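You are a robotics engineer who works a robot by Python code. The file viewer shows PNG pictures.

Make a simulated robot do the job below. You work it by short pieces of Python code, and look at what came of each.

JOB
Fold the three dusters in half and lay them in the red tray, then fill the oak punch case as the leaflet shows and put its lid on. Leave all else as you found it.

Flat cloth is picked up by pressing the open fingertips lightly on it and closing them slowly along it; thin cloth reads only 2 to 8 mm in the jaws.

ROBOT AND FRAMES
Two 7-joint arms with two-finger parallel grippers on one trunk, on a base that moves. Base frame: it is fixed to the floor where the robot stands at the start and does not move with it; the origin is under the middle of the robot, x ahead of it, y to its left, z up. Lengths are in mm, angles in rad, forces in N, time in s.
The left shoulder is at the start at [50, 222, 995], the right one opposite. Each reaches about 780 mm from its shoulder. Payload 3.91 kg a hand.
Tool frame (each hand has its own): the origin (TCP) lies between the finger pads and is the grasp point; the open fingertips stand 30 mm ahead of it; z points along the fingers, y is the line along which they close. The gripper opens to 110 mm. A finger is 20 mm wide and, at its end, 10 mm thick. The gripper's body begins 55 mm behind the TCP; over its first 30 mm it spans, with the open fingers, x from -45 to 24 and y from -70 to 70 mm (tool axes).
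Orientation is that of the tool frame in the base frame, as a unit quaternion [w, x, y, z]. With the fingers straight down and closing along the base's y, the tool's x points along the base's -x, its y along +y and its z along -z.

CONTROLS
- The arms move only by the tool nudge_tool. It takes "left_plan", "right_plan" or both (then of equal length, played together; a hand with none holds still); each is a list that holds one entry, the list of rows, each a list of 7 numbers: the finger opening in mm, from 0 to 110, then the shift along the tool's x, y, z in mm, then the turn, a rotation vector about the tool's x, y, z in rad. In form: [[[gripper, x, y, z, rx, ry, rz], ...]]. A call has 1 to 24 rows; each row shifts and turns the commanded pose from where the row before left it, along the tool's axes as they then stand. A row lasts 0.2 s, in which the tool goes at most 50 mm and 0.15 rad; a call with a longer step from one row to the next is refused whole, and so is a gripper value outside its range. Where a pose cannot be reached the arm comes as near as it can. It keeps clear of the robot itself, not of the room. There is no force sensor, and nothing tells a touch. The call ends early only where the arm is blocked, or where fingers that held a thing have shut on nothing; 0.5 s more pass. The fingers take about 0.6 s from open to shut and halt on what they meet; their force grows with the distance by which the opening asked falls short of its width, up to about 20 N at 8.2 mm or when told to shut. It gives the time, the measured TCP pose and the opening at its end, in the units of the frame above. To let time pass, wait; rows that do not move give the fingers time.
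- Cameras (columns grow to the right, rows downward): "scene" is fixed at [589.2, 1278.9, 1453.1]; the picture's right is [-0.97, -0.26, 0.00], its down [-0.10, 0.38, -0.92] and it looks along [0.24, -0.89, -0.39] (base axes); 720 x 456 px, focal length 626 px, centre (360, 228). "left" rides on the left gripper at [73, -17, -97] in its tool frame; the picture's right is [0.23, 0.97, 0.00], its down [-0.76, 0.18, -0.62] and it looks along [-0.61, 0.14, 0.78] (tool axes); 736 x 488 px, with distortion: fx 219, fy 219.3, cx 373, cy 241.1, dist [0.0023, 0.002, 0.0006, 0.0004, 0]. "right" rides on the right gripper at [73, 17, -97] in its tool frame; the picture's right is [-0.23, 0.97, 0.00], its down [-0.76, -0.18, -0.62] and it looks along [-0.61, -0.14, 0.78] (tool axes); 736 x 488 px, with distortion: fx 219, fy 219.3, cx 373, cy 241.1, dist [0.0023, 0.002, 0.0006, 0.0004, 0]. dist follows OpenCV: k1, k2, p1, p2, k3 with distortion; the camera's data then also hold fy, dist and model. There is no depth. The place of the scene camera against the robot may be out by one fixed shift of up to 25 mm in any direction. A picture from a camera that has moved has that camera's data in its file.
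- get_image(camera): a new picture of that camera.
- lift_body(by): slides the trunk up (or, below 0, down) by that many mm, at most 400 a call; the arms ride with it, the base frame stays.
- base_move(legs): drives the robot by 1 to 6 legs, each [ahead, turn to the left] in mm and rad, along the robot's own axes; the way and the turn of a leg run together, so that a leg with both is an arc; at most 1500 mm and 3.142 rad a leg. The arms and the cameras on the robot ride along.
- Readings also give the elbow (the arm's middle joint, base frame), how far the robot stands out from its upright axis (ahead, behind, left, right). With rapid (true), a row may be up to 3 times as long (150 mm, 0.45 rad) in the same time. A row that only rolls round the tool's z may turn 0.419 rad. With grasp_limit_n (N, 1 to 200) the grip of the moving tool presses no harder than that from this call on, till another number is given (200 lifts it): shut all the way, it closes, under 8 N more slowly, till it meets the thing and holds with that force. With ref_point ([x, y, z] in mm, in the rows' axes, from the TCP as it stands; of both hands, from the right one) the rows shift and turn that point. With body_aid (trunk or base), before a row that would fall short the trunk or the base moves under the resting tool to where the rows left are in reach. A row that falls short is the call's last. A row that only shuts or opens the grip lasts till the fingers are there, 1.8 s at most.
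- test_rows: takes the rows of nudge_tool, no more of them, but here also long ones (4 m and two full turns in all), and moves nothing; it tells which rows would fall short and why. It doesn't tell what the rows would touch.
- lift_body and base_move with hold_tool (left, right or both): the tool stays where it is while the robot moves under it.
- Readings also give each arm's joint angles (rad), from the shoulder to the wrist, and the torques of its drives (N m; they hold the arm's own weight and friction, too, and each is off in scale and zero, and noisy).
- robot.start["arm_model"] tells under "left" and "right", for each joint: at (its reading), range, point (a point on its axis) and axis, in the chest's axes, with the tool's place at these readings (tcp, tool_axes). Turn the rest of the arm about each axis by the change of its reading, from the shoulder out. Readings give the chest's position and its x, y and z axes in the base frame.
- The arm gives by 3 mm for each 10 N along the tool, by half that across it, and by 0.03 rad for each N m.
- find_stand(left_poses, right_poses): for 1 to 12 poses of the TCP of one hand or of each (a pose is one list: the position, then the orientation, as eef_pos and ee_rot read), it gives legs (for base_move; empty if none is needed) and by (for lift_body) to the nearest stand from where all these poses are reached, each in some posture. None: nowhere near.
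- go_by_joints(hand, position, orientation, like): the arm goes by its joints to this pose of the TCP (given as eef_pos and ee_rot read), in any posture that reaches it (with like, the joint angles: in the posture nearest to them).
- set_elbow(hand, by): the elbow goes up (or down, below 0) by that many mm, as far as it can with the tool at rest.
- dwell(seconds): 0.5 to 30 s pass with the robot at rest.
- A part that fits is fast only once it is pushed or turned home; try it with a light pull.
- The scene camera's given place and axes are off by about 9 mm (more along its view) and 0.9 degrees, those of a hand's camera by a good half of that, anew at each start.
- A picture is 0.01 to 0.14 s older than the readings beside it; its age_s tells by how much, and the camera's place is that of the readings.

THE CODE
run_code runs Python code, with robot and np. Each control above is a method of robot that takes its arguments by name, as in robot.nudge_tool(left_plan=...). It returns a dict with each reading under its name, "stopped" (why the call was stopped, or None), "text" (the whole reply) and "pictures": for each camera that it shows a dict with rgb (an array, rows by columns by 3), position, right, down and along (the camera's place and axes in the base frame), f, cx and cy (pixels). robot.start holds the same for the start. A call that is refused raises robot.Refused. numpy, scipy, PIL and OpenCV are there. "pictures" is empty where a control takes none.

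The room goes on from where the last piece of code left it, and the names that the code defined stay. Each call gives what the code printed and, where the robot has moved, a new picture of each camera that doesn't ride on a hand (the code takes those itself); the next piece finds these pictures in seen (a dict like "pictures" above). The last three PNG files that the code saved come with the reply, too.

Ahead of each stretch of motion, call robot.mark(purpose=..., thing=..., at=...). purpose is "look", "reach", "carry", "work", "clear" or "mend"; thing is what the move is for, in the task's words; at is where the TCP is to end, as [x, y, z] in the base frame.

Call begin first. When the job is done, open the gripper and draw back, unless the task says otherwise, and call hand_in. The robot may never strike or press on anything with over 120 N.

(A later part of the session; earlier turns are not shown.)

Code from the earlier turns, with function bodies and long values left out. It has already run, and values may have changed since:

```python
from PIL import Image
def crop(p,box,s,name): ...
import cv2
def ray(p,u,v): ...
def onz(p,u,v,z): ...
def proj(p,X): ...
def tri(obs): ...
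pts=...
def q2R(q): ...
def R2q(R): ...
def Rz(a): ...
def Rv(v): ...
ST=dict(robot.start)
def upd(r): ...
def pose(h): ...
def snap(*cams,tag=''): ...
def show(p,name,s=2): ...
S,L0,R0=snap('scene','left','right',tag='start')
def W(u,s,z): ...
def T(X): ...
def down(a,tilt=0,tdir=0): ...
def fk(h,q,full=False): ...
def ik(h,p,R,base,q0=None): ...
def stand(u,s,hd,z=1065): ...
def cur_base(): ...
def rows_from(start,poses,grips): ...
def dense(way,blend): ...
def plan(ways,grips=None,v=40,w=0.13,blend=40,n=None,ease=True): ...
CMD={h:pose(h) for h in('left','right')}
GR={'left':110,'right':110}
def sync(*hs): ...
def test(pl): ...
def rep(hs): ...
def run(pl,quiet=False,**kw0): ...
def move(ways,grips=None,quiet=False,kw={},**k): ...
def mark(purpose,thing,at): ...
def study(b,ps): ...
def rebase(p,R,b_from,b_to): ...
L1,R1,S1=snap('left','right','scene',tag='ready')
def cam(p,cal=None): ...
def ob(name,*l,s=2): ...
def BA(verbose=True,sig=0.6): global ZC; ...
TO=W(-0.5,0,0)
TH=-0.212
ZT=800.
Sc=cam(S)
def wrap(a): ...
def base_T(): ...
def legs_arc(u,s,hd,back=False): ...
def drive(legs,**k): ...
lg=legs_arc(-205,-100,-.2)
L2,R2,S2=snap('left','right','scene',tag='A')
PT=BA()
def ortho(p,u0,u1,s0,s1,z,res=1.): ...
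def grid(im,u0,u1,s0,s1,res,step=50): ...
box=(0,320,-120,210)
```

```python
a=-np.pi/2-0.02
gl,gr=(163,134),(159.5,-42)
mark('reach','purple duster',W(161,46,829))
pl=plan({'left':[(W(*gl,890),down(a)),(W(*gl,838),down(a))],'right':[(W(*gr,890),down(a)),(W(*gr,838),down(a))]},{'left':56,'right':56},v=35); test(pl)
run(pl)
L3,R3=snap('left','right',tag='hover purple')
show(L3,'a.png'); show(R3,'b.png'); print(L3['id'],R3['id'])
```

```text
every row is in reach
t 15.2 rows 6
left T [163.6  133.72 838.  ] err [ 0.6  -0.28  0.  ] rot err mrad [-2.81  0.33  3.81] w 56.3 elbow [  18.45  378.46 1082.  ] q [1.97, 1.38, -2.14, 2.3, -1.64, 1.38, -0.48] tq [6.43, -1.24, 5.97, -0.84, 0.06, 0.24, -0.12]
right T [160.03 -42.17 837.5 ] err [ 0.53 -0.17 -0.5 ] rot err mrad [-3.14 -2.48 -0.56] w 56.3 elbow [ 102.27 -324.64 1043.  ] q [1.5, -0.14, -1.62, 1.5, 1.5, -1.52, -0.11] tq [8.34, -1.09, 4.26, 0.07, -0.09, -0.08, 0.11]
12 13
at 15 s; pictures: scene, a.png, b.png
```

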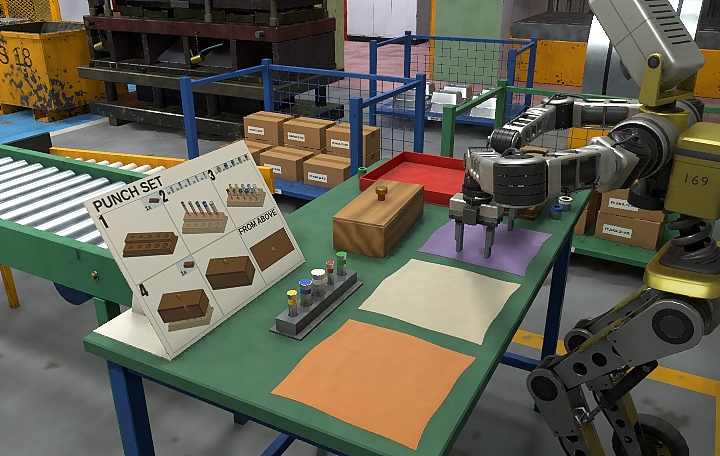

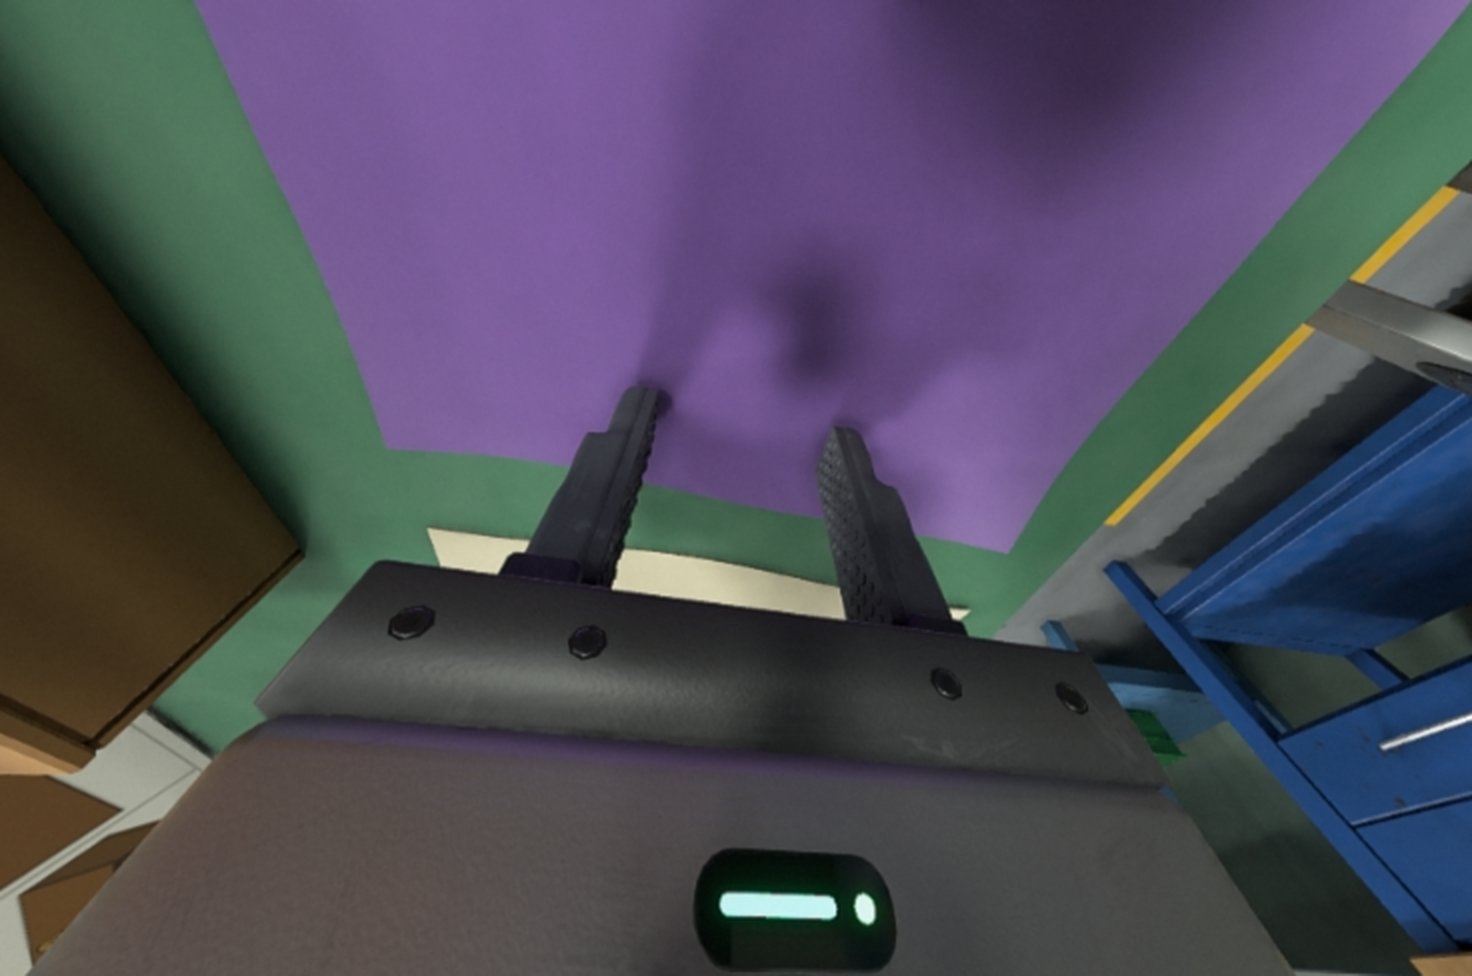

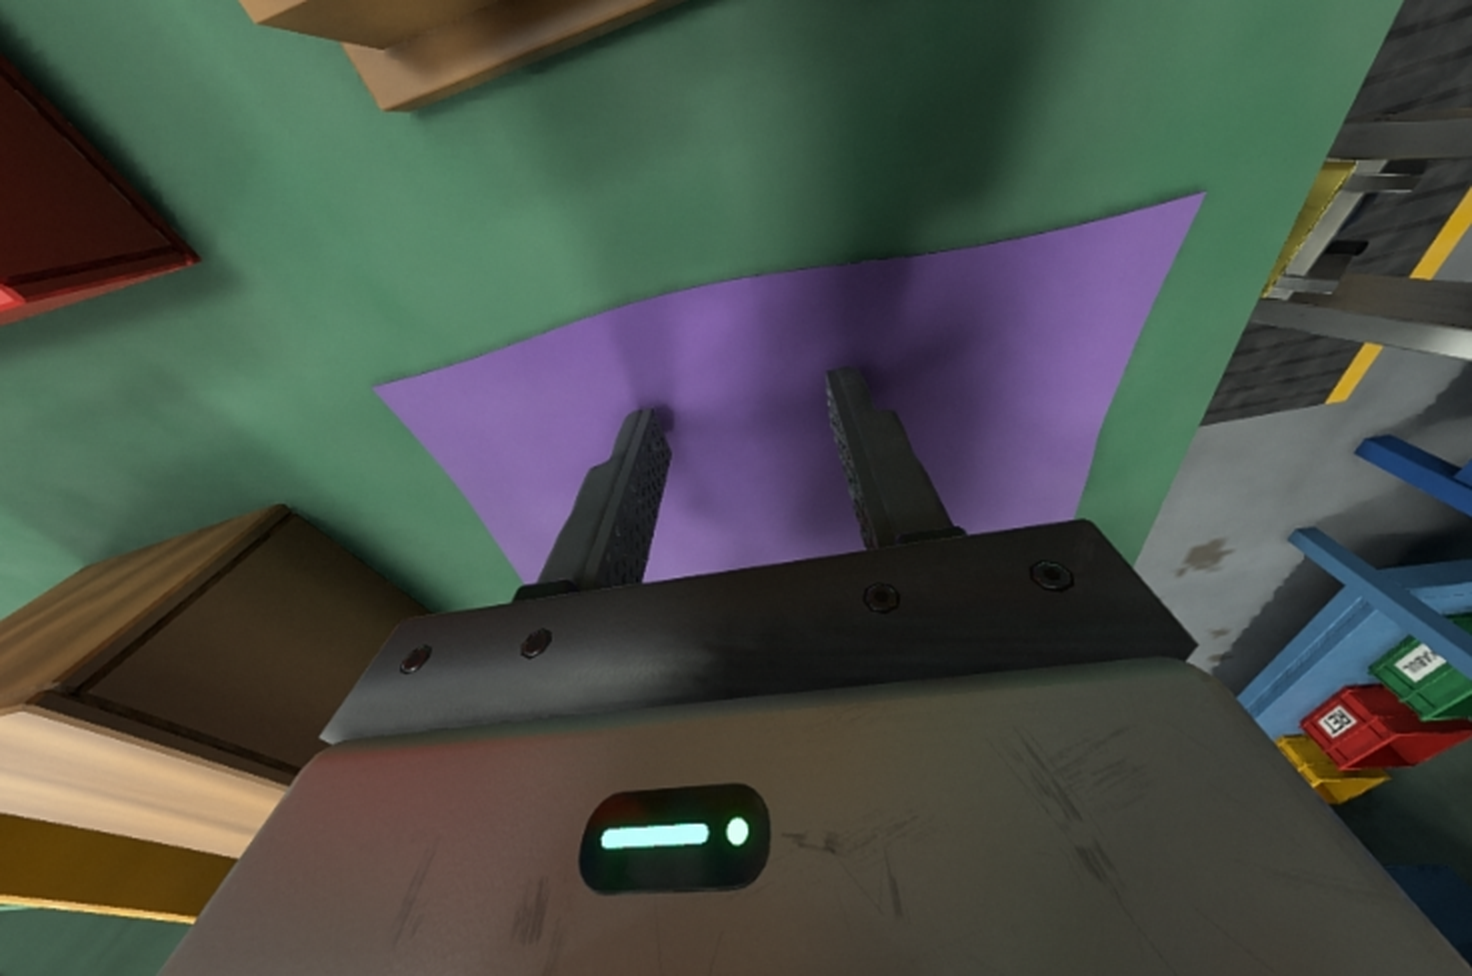

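```python
ob('c_purple_nl',(12,1008,554)); ob('c_purple_fl',(12,386,448)); ob('c_cream_fr',(12,427,528)); ob('c_cream_nr',(12,971,610))
ob('c_purple_fr',(13,373,387)); ob('c_purple_nr',(13,1207,192)); ob('lid_b_nl',(12,304,553)); ob('lid_t_nl',(12,93,770))
PT=BA()
z=ZC+30-1.5
move({'left':[(W(*gl,z),down(a))],'right':[(W(*gr,z),down(a))]},n=2,ease=False)
L4,R4=snap('left','right',tag='press purple')
Image.fromarray(np.vstack([np.array(crop(p,(270,150,490,280),5,'x.png')) for p in (L4,R4)])).save('a.png')
import os; os.remove('x.png')
```

```text
left [ 0.79 -4.51 -1.3 ] [-1.31  1.08  9.08] sd [0.87 1.55 1.86] [1.54 1.61 1.09]
right [ 0.15 -0.21 -2.24] [-13.27  -3.25   0.42] sd [1.01 1.55 1.84] [1.93 1.44 1.36]
scene [-3.09 17.84  4.55] [ -7.12 -17.76  -6.17] sd [3.98 4.63 4.51] [3.05 2.51 2.75]
zc 801.0074205375685 2.354007849083384 rms 0.6361335561211594 []
t 15.9 rows 2
left T [163.4  133.68 831.4 ] err [ 0.4  -0.32  1.89] rot err mrad [-1.57 -1.24  1.  ] w 56.3 elbow [  19.64  377.69 1082.  ] q [1.95, 1.37, -2.15, 2.3, -1.66, 1.36, -0.48] tq [4.12, -1.86, 3.86, -1.65, -0.02, -0.2, -0.03]
right T [159.81 -42.11 831.4 ] err [ 0.31 -0.11  1.89] rot err mrad [-3.14 -2.48 -0.56] w 56.0 elbow [ 102.06 -323.67 1039.  ] q [1.49, -0.14, -1.63, 1.49, 1.49, -1.51, -0.11] tq [7.09, -1.19, 3.29, 0.26, 0.0, 0.04, 0.01]
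at 16 s; pictures: scene, a.png
```

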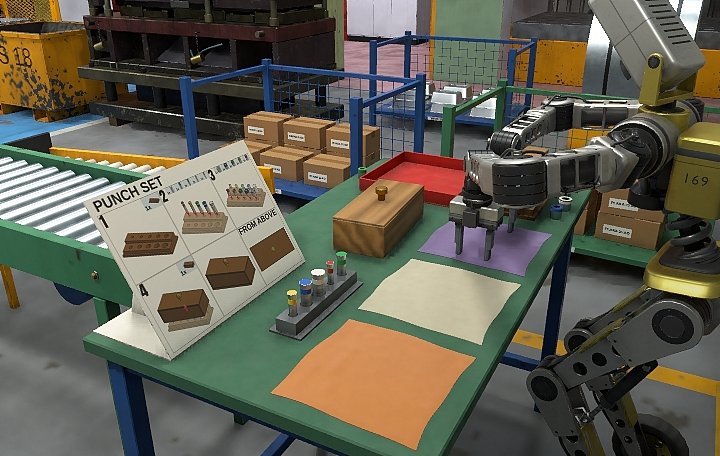

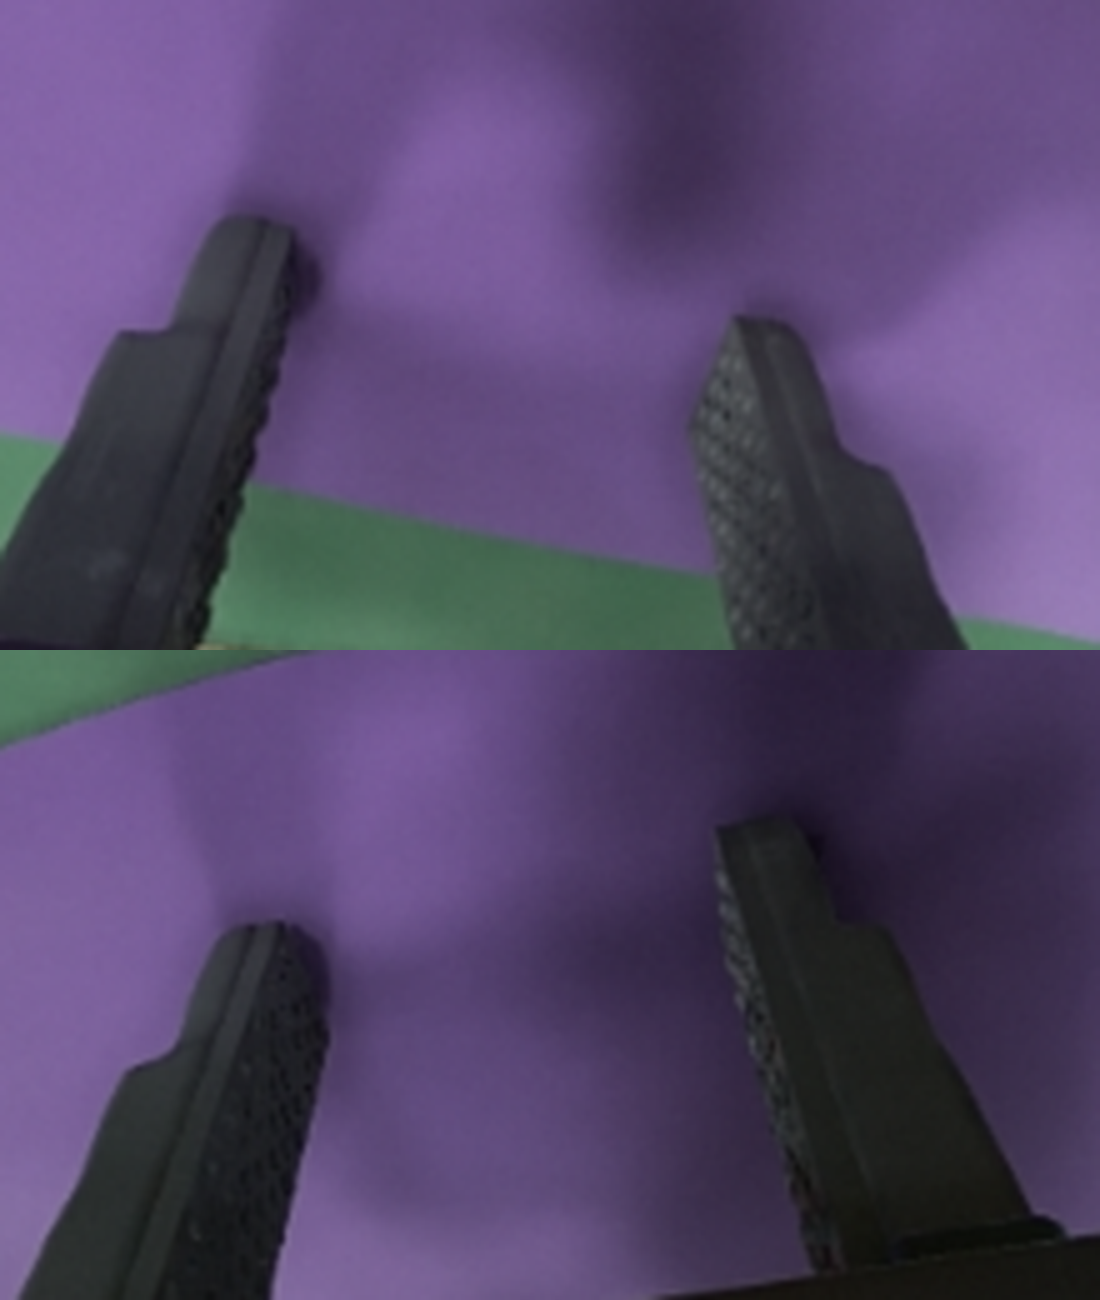

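```python
def grip(hs,seq,**kw):
    r=upd(robot.nudge_tool(**{h+'_plan':[[[float(g),0,0,0,0,0,0] for g in seq]] for h in hs},**kw))
    for h in hs: GR[h]=seq[-1]
    print('t',ST['time_s'],r['stopped']); rep(hs)
mark('work','purple duster',W(161,46,830))
grip(['left','right'],[49,42,35,28,21,14,0])
L4,R4=snap('left','right',tag='pinch purple')
show(L4,'a.png',1.5); show(R4,'b.png',1.5)
```

```text
t 23.5 None
left T [163.7  133.23 831.4 ] err [ 0.7  -0.77  1.89] rot err mrad [-0.33 -2.81  1.  ] w 3.5 elbow [  20.83  376.93 1082.  ] q [1.94, 1.37, -2.15, 2.29, -1.66, 1.36, -0.48] tq [4.5, -1.29, 4.14, -1.17, 0.06, 0.13, -0.1]
right T [159.34 -42.31 831.4 ] err [-0.16 -0.31  1.89] rot err mrad [ 2.48 -3.14 -0.56] w 2.8 elbow [ 102.48 -325.62 1039.  ] q [1.49, -0.13, -1.63, 1.5, 1.49, -1.51, -0.11] tq [7.57, -0.09, 3.24, 0.08, -0.19, -0.36, 0.04]
at 24 s; pictures: scene, a.png, b.png
```

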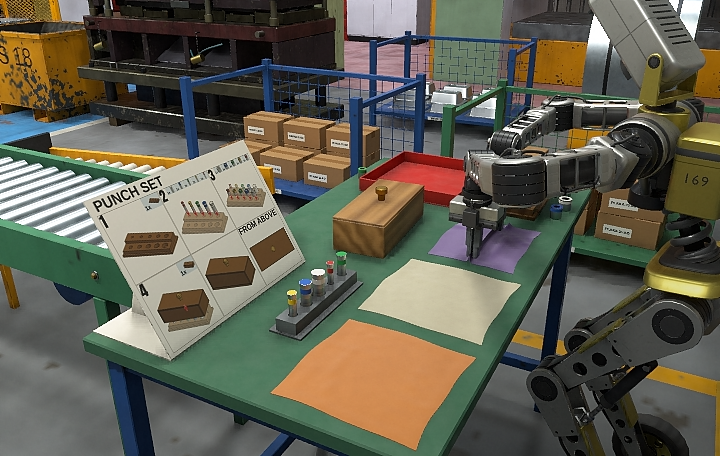

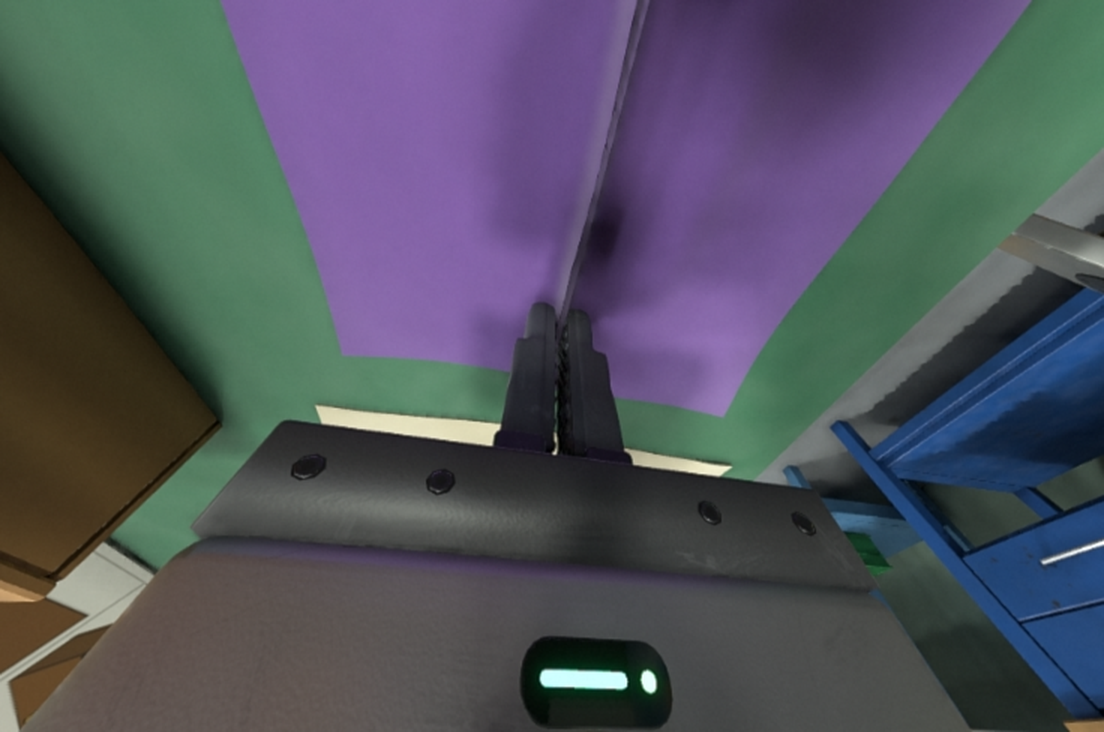

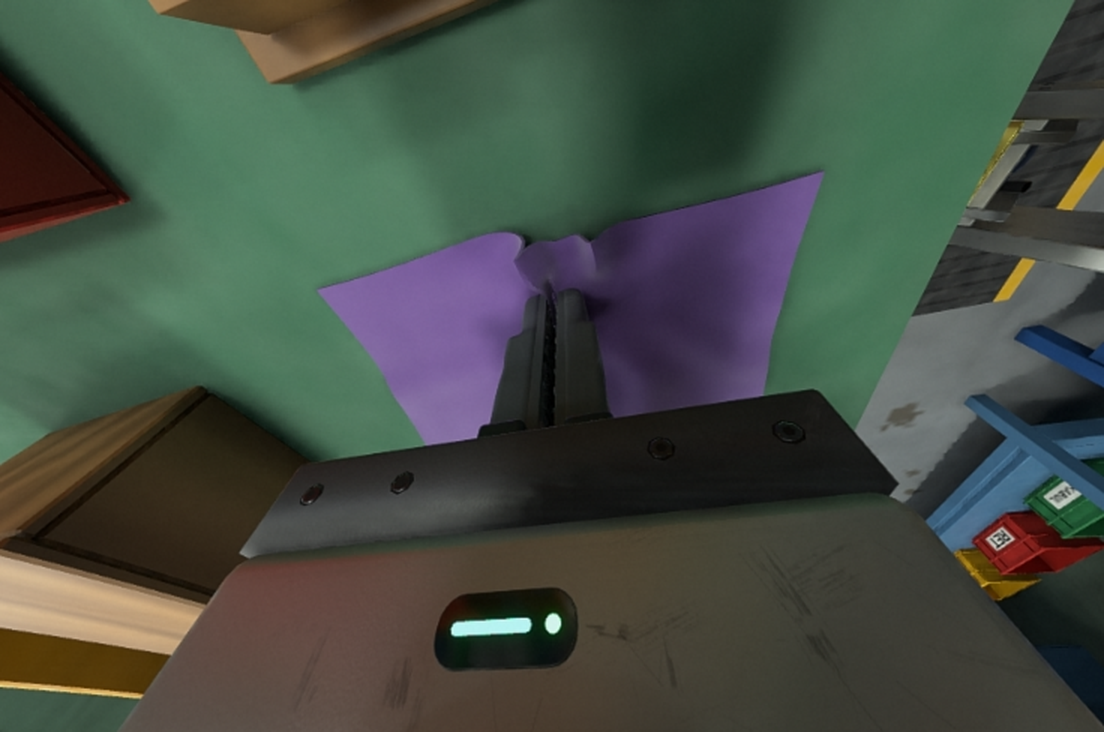

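```python
print([T(onz(cam(L4),u/1.5,v/1.5,ZC)) for u,v in[(342,354),(723,416)]],[T(onz(cam(R4),u/1.5,v/1.5,ZC)) for u,v in[(318,290),(823,171)]])
mark('work','purple duster',W(161,46,1000))
move({'left':[(W(*gl,1000),down(a))],'right':[(W(*gr,1000),down(a))]},v=25)
L5,R5,S5=snap('left','right','scene',tag='hang purple')
show(L5,'a.png',1.5); show(R5,'b.png',1.5); crop(S5,(400,120,580,290),6,'c.png')
```

```text
[array([260.89, 169.83, 801.01]), array([ 59.62, 173.93, 801.01])] [array([258.96, -77.71, 801.01]), array([ 59.18, -73.26, 801.01])]
t 25.9 rows 9
left T [163.86 133.47 999.9 ] err [ 0.86 -0.53 -0.1 ] rot err mrad [-1.24  1.57 -0.56] w 3.5 elbow [  17.55  373.15 1122.  ] q [2.29, 1.32, -1.88, 2.2, -1.19, 1.78, -0.5] tq [5.34, -2.86, 5.22, -2.77, -0.07, 0.27, -0.11]
right T [159.87 -42.4  999.9 ] err [ 0.37 -0.4  -0.1 ] rot err mrad [ 1.24 -1.57 -0.56] w 2.8 elbow [  93.96 -319.27 1139.  ] q [1.81, -0.15, -1.4, 1.42, 1.79, -1.73, -0.14] tq [8.02, 2.34, 4.07, -0.66, -0.08, -0.27, 0.05]
at 27 s; pictures: scene, a.png, b.png, c.png
```

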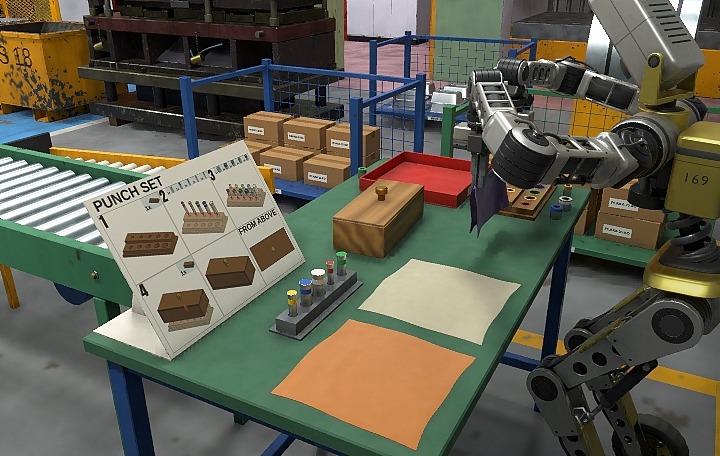

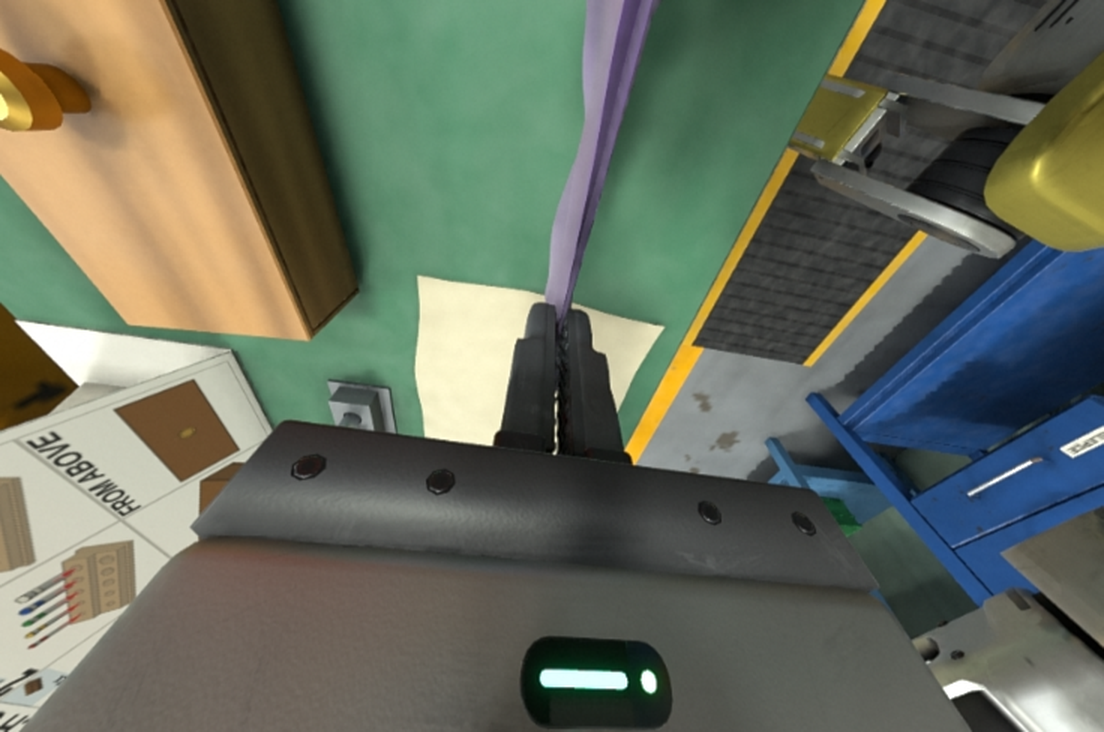

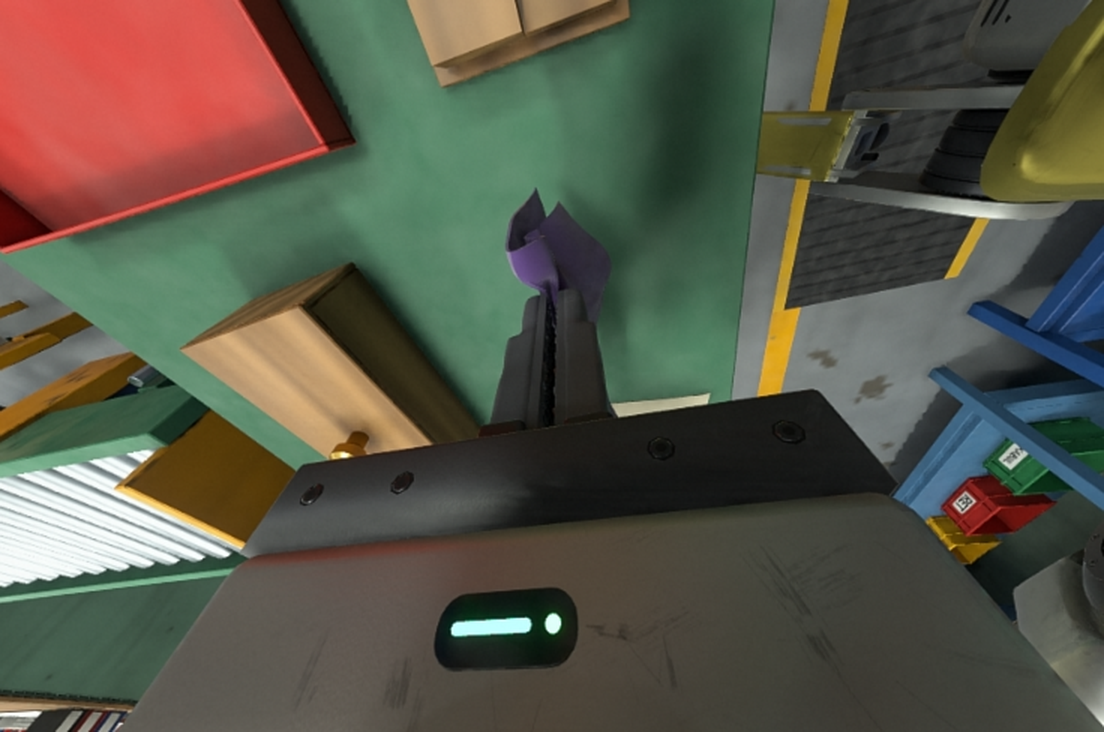

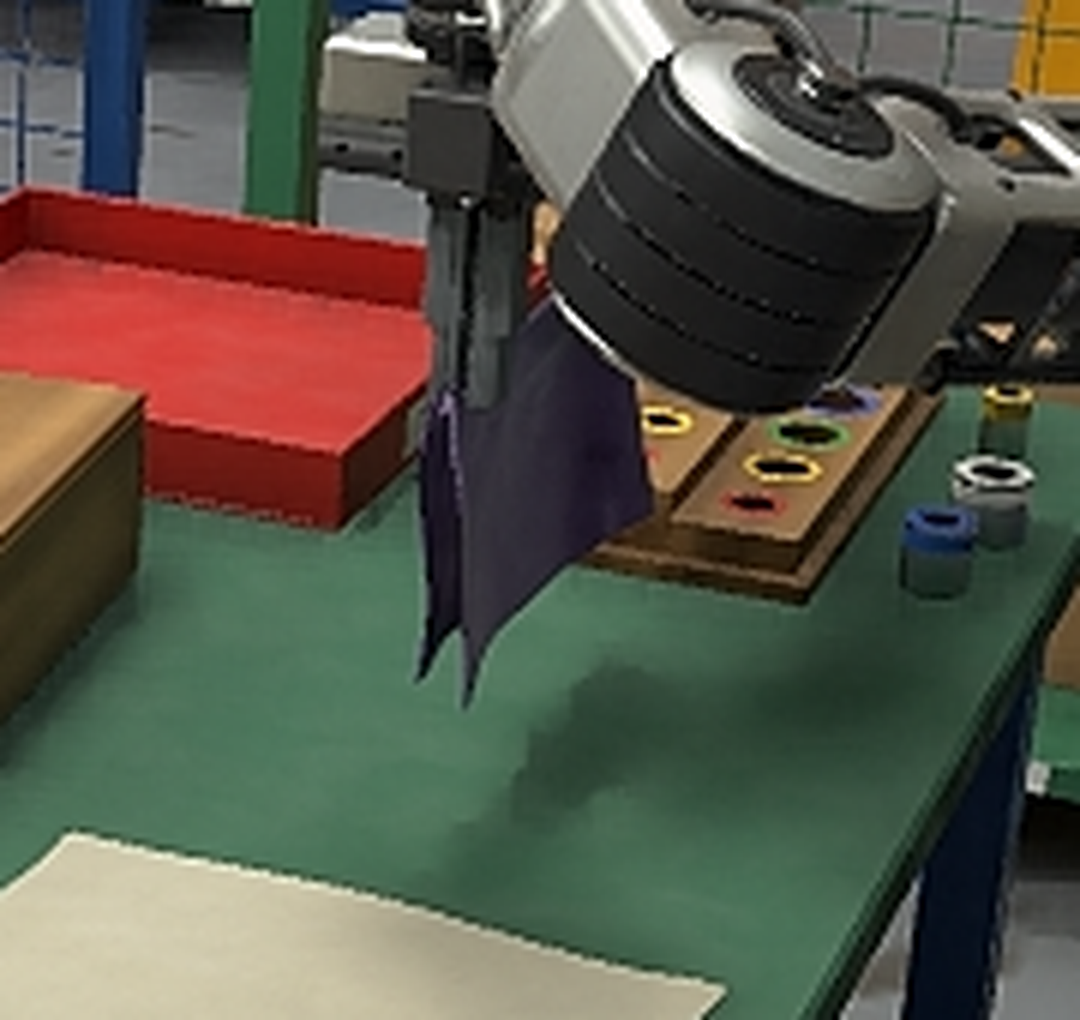

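```python
def pair(u,s,z,tilt=0.,half=88.,yaw=0.):
    "poses of both hands with the fingertip midpoint at (u,s,z)"
    R=down(-np.pi/2+yaw,tilt,yaw); F=W(u,s,z); e=Rz(TH+yaw)@np.array([0,1.,0])
    return {'left':(F+half*e-30*R[:,2],R),'right':(F-half*e-30*R[:,2],R)}
def pways(*ps): return {h:[p[h] for p in ps] for h in('left','right')}
pl=plan(pways(pair(220,-170,985,.2),pair(370,-282,975,.55),pair(525,-282,930,.9)),v=38,blend=80); test(pl)
sv=dict(CMD)
tl=plan(pways(pair(220,-170,985,.2),pair(370,-282,975,.55),pair(525,-282,930,.9),pair(455,-282,862,.75),pair(385,-282,820,.6)),v=50,blend=10); test(tl); print(len(pl['left'][0]),len(tl['left'][0]))
```

```text
every row is in reach
every row is in reach
16 16
at 27 s; pictures: scene
```

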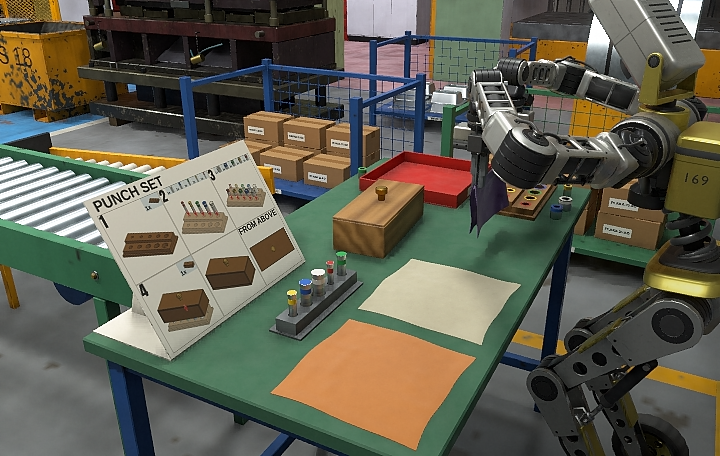

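```python
pl=plan(pways(pair(220,-170,985,.2),pair(370,-282,975,.55),pair(540,-282,932,1.0)),v=38,blend=80)
t=robot.test_rows(**{h+'_plan':[rows_from(CMD[h],*pl[h])] for h in pl})['text']; print(t)
if 'every' in t:
    mark('carry','purple duster',W(390,-282,845))
    run(pl)
    L6,R6,S6=snap('left','right','scene',tag='over tray')
    show(L6,'a.png',1.5); show(R6,'b.png',1.5); crop(S6,(340,90,520,220),6,'c.png'); print(L6['id'])
```

```text
every row is in reach
t 30.9 rows 17
left T [ 516.18 -194.64  948.5 ] err [ 1.43 -0.64  0.29] rot err mrad [-2.31  0.42 -2.41] w 3.5 elbow [ 172.36   19.82 1110.  ] q [1.76, -0.05, -2.12, 0.79, -2.06, 0.9, -0.15] tq [15.71, 2.38, 3.55, -4.62, -0.42, 0.14, -0.12]
right T [ 515.48 -370.53  948.4 ] err [ 0.72 -0.53  0.19] rot err mrad [-0.43  2.15  3.37] w 2.8 elbow [  77.38 -446.61 1044.  ] q [1.49, 0.28, -1.43, 0.82, 0.98, -0.68, -1.03] tq [12.46, 0.78, 3.43, 0.58, -0.53, 0.72, 0.05]
21
at 32 s; pictures: scene, a.png, b.png, c.png
```

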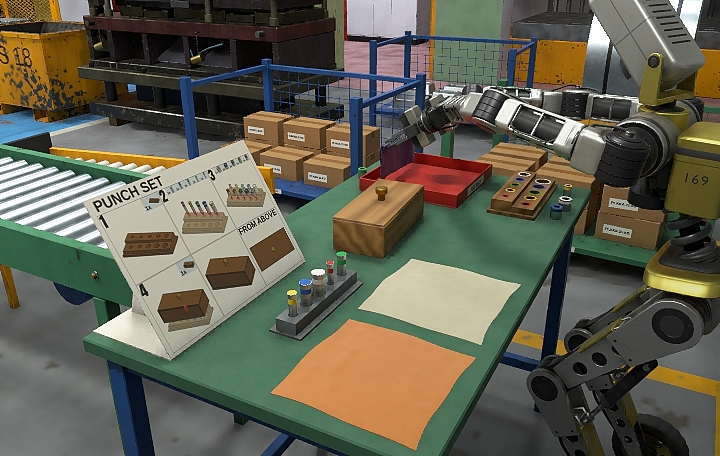

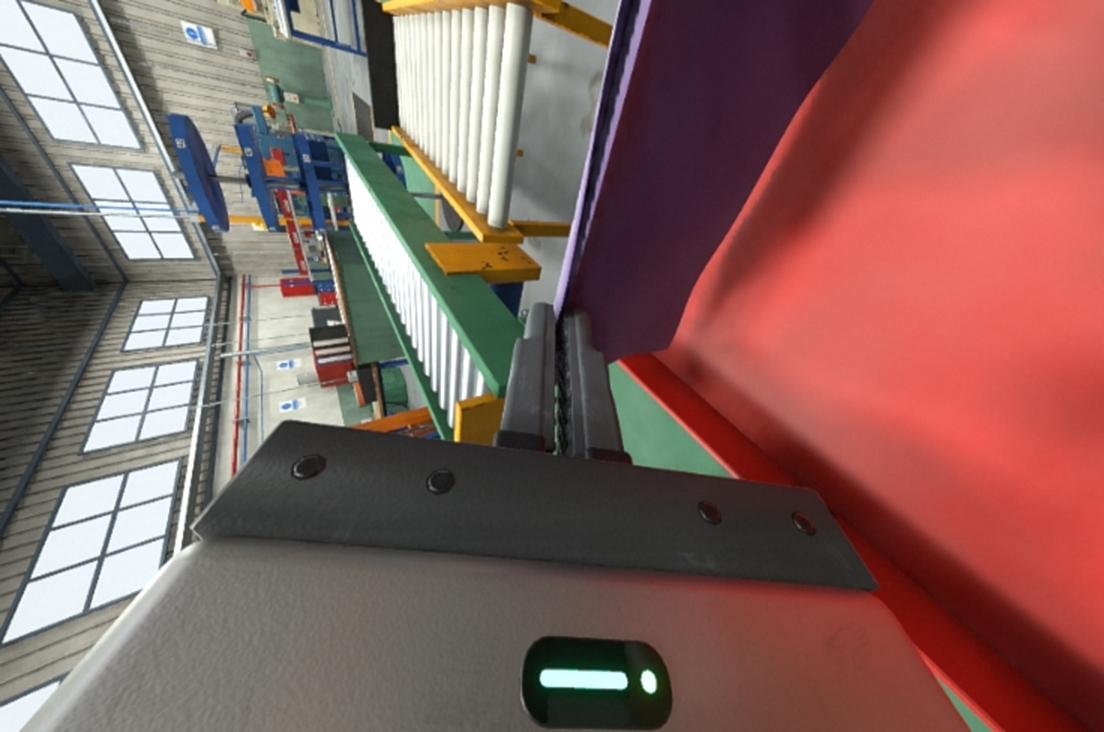

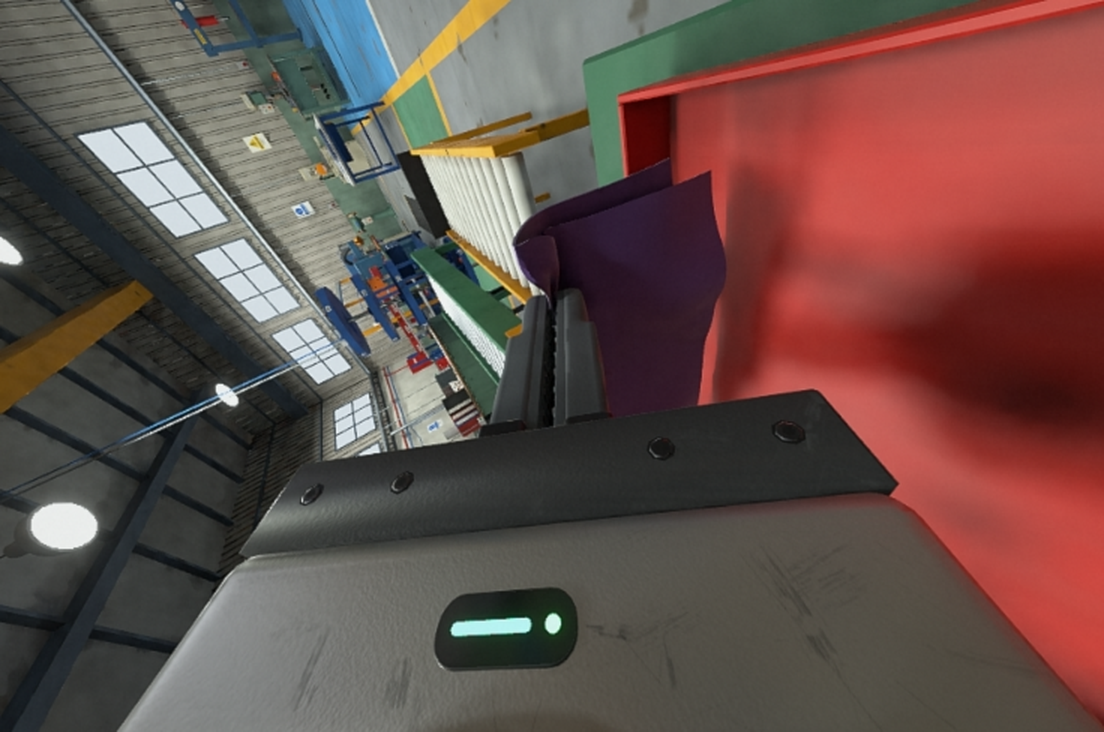

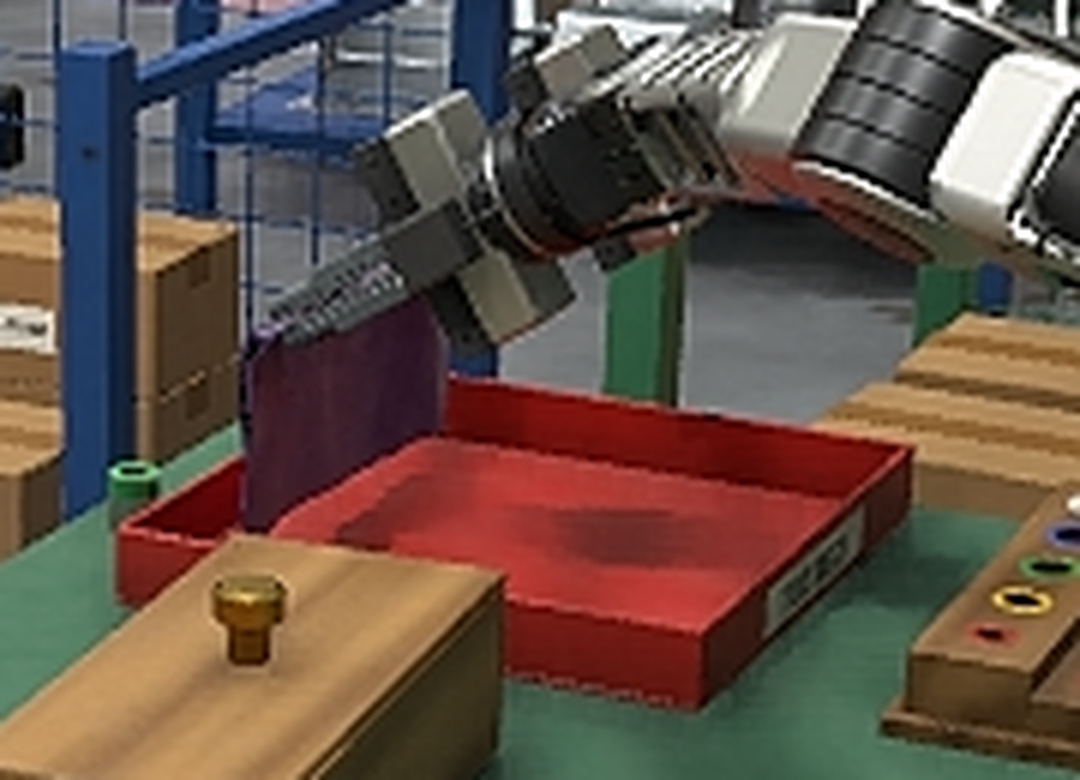

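```python
ob('tray_t_fr',(22,619*4/3,95*4/3),(0,2*(340+355/5.5),2*(135+89/5.5)))
ob('tab_fr',(22,584*4/3,61*4/3),(0,769,318))
PT=BA(); print(T(PT['tray_t_fr']),T(PT['tab_fr']))
print('right rim',[T(onz(cam(R6),u/1.5,v/1.5,838)) for u,v in[(620,96),(980,0),(700,90),(1100,0)]])
print('left rim',[T(onz(cam(L6),u/1.5,v/1.5,838)) for u,v in[(618,360),(730,476),(982,731)]])
o,d=ray(cam(R6),671/1.5,100/1.5); o,d=T(o),Rz(TH).T@d; print('floor at far wall',[o+d*(u-o[0])/d[0] for u in(592,596,600)])
o,d=ray(cam(R6),710/1.5,171/1.5); o,d=T(o),Rz(TH).T@d; print('corner',[o+d*(s-o[1])/d[1] for s in(-405,-400)])
```

```text
left [ 0.71 -3.25 -2.89] [-1.42  1.28  8.85] sd [0.86 1.22 1.46] [1.53 1.6  1.08]
right [ 0.27  1.11 -3.89] [-13.34  -3.37   0.42] sd [1.   1.2  1.39] [1.93 1.43 1.36]
scene [-1.65 17.87  4.45] [ -5.52 -18.59  -4.74] sd [3.84 4.63 4.5 ] [2.83 2.44 2.57]
zc 803.1164985332035 1.7724921848443256 rms 0.6333056811519159 []
[ 593.   -435.5   842.68] [ 676.95 -456.17  799.77]
right rim [array([ 597.76, -434.7 ,  838.  ]), array([ 465.71, -436.86,  838.  ]), array([ 545.77, -430.59,  838.  ]), array([ 447.14, -431.64,  838.  ])]
left rim [array([ 568.76, -126.47,  838.  ]), array([ 461.11, -122.24,  838.  ]), array([ 343.51, -119.37,  838.  ])]
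floor at far wall [array([ 592. , -425.7,  805.9]), array([ 596.  , -425.27,  801.61]), array([ 600.  , -424.83,  797.31])]
corner [array([ 523.14, -405.  ,  857.82]), array([ 536.08, -400.  ,  841.14])]
at 32 s; pictures: none, as the robot has not moved
```

```python
mark('carry','purple duster',W(383,-281,847))
move(pways(pair(512,-281,908,.93),pair(450,-281,852,.74),pair(400,-281,822,.6)),v=22,w=.07,blend=30)
L7,R7,S7=snap('left','right','scene',tag='laid')
show(L7,'a.png',1.5); show(R7,'b.png',1.5); crop(S7,(340,90,520,220),6,'c.png'); print(L7['id'])
```

```text
t 33.9 rows 9
left T [ 384.24 -193.27  846.9 ] err [ 1.18 -0.27  0.14] rot err mrad [ 1.73  5.33 -2.61] w 3.5 elbow [ 180.85   56.42 1113.  ] q [1.76, 0.07, -2.09, 1.28, -1.87, 1.07, -0.0] tq [14.05, 1.79, 5.06, -3.84, -0.36, 0.36, -0.14]
right T [ 383.77 -369.31  847.3 ] err [ 0.71 -0.31  0.54] rot err mrad [ 2.18 -4.13  2.09] w 2.8 elbow [  29.6  -519.29 1025.  ] q [1.41, 0.57, -1.52, 1.38, 1.06, -1.02, -0.84] tq [10.63, 0.5, 4.38, 0.26, -0.42, 0.22, 0.04]
24
at 34 s; pictures: scene, a.png, b.png, c.png
```

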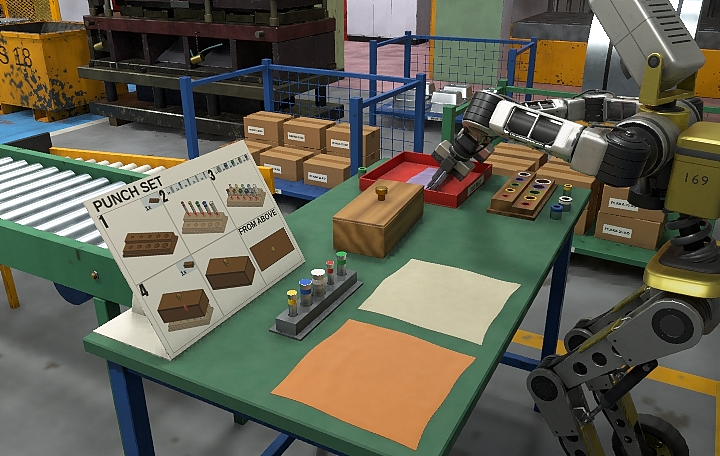

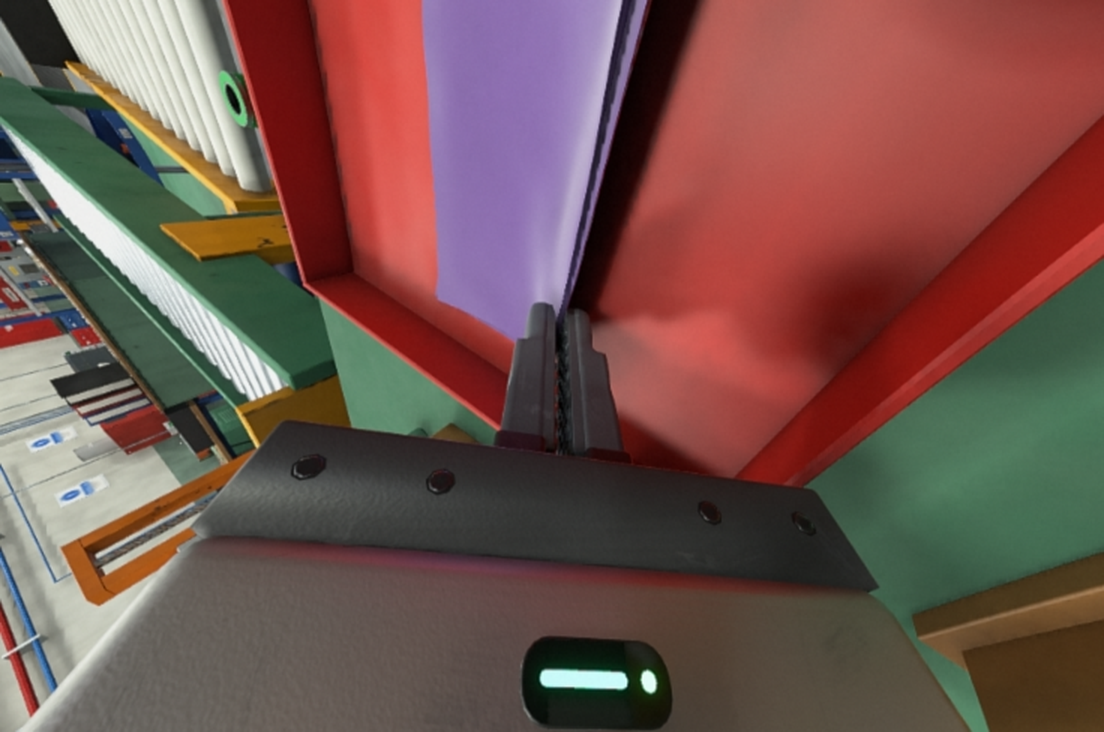

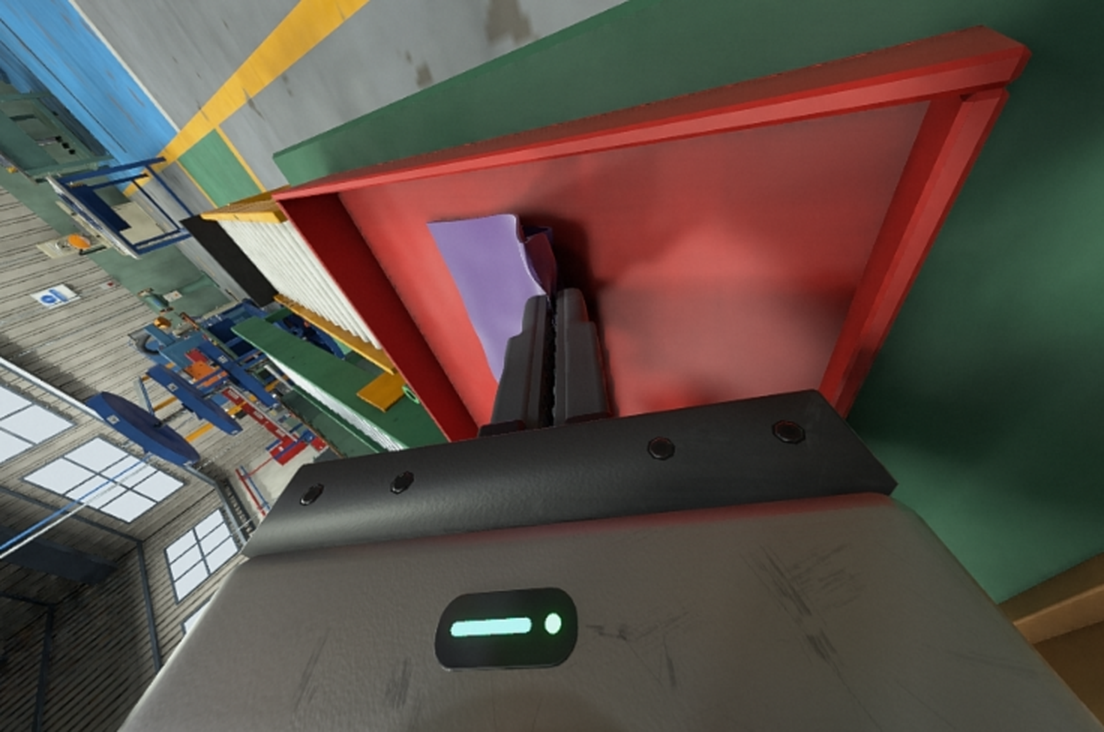

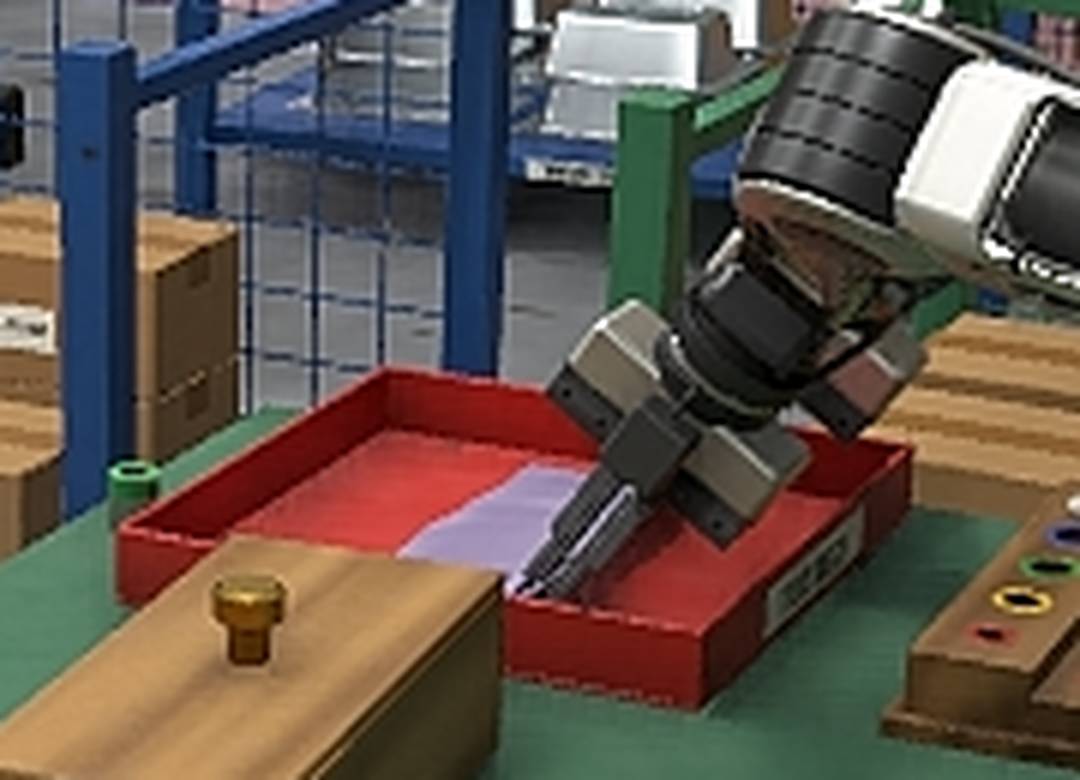

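```python
box=(0,320,180,790)
Image.fromarray(np.hstack([grid(ortho(p,*box,802,.7),*box,.7) for p in(S,)]+[grid(ortho(p,*box,802,.7),*box,.7) for p in(R1,)])).save('a.png')
bB=stand(-202,-99,.62,1065)
Q0={h:ST[h+'_joint angles'] for h in('left','right')}
for hd in(.5,.6,.7):
  print(hd); study(stand(-202,-99,hd,1065),[('left',W(160,338+88,z),down(-np.pi/2)) for z in(830,1000)]+[('right',W(160,338-88,z),down(-np.pi/2)) for z in(830,1000)])
```

```text
0.5
   left [160. 426. 830.] err 0.0 [ 1.64  0.63 -1.88  1.06 -1.39  1.37 -1.66] [-120.  380. 1075.]
   left [ 160.  426. 1000.] err 0.0 [ 1.9   0.58 -1.77  0.96 -1.34  1.71 -1.71] [-119.  368. 1145.]
   right [160. 250. 830.] err 0.0 [ 1.41 -0.34 -1.43  0.71  1.32 -1.58 -0.04] [ 130.  -37. 1023.]
   right [ 160.  250. 1000.] err 2.6 [ 1.85 -0.37 -1.57  0.59  1.8  -1.72 -0.09] [ 115.  -34. 1140.]
0.6
   left [160. 426. 830.] err 0.0 [ 1.59  0.43 -1.82  0.88 -1.4   1.4  -1.74] [-117.  358. 1066.]
   left [ 160.  426. 1000.] err 0.0 [ 1.85  0.38 -1.73  0.75 -1.35  1.73 -1.8 ] [-112.  343. 1141.]
   right [160. 250. 830.] err 0.0 [ 1.41 -0.15 -1.45  0.92  1.35 -1.59  0.09] [ 166.  -39. 1020.]
   right [ 160.  250. 1000.] err 0.0 [ 1.73 -0.2  -1.32  0.8   1.53 -1.84  0.05] [ 154.  -29. 1115.]
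0.7
   left [160. 426. 830.] err 0.0 [ 1.55  0.21 -1.77  0.63 -1.42  1.44 -1.86] [-108.  326. 1055.]
   left [ 160.  426. 1000.] err 0.0 [ 1.81  0.11 -1.69  0.42 -1.39  1.75 -1.96] [ -94.  300. 1134.]
   right [160. 250. 830.] err 0.0 [ 1.41  0.02 -1.46  1.09  1.38 -1.59  0.19] [ 196.  -36. 1019.]
   right [ 160.  250. 1000.] err 0.0 [ 1.73 -0.02 -1.36  0.99  1.59 -1.83  0.17] [ 186.  -28. 1115.]
at 34 s; pictures: a.png
```

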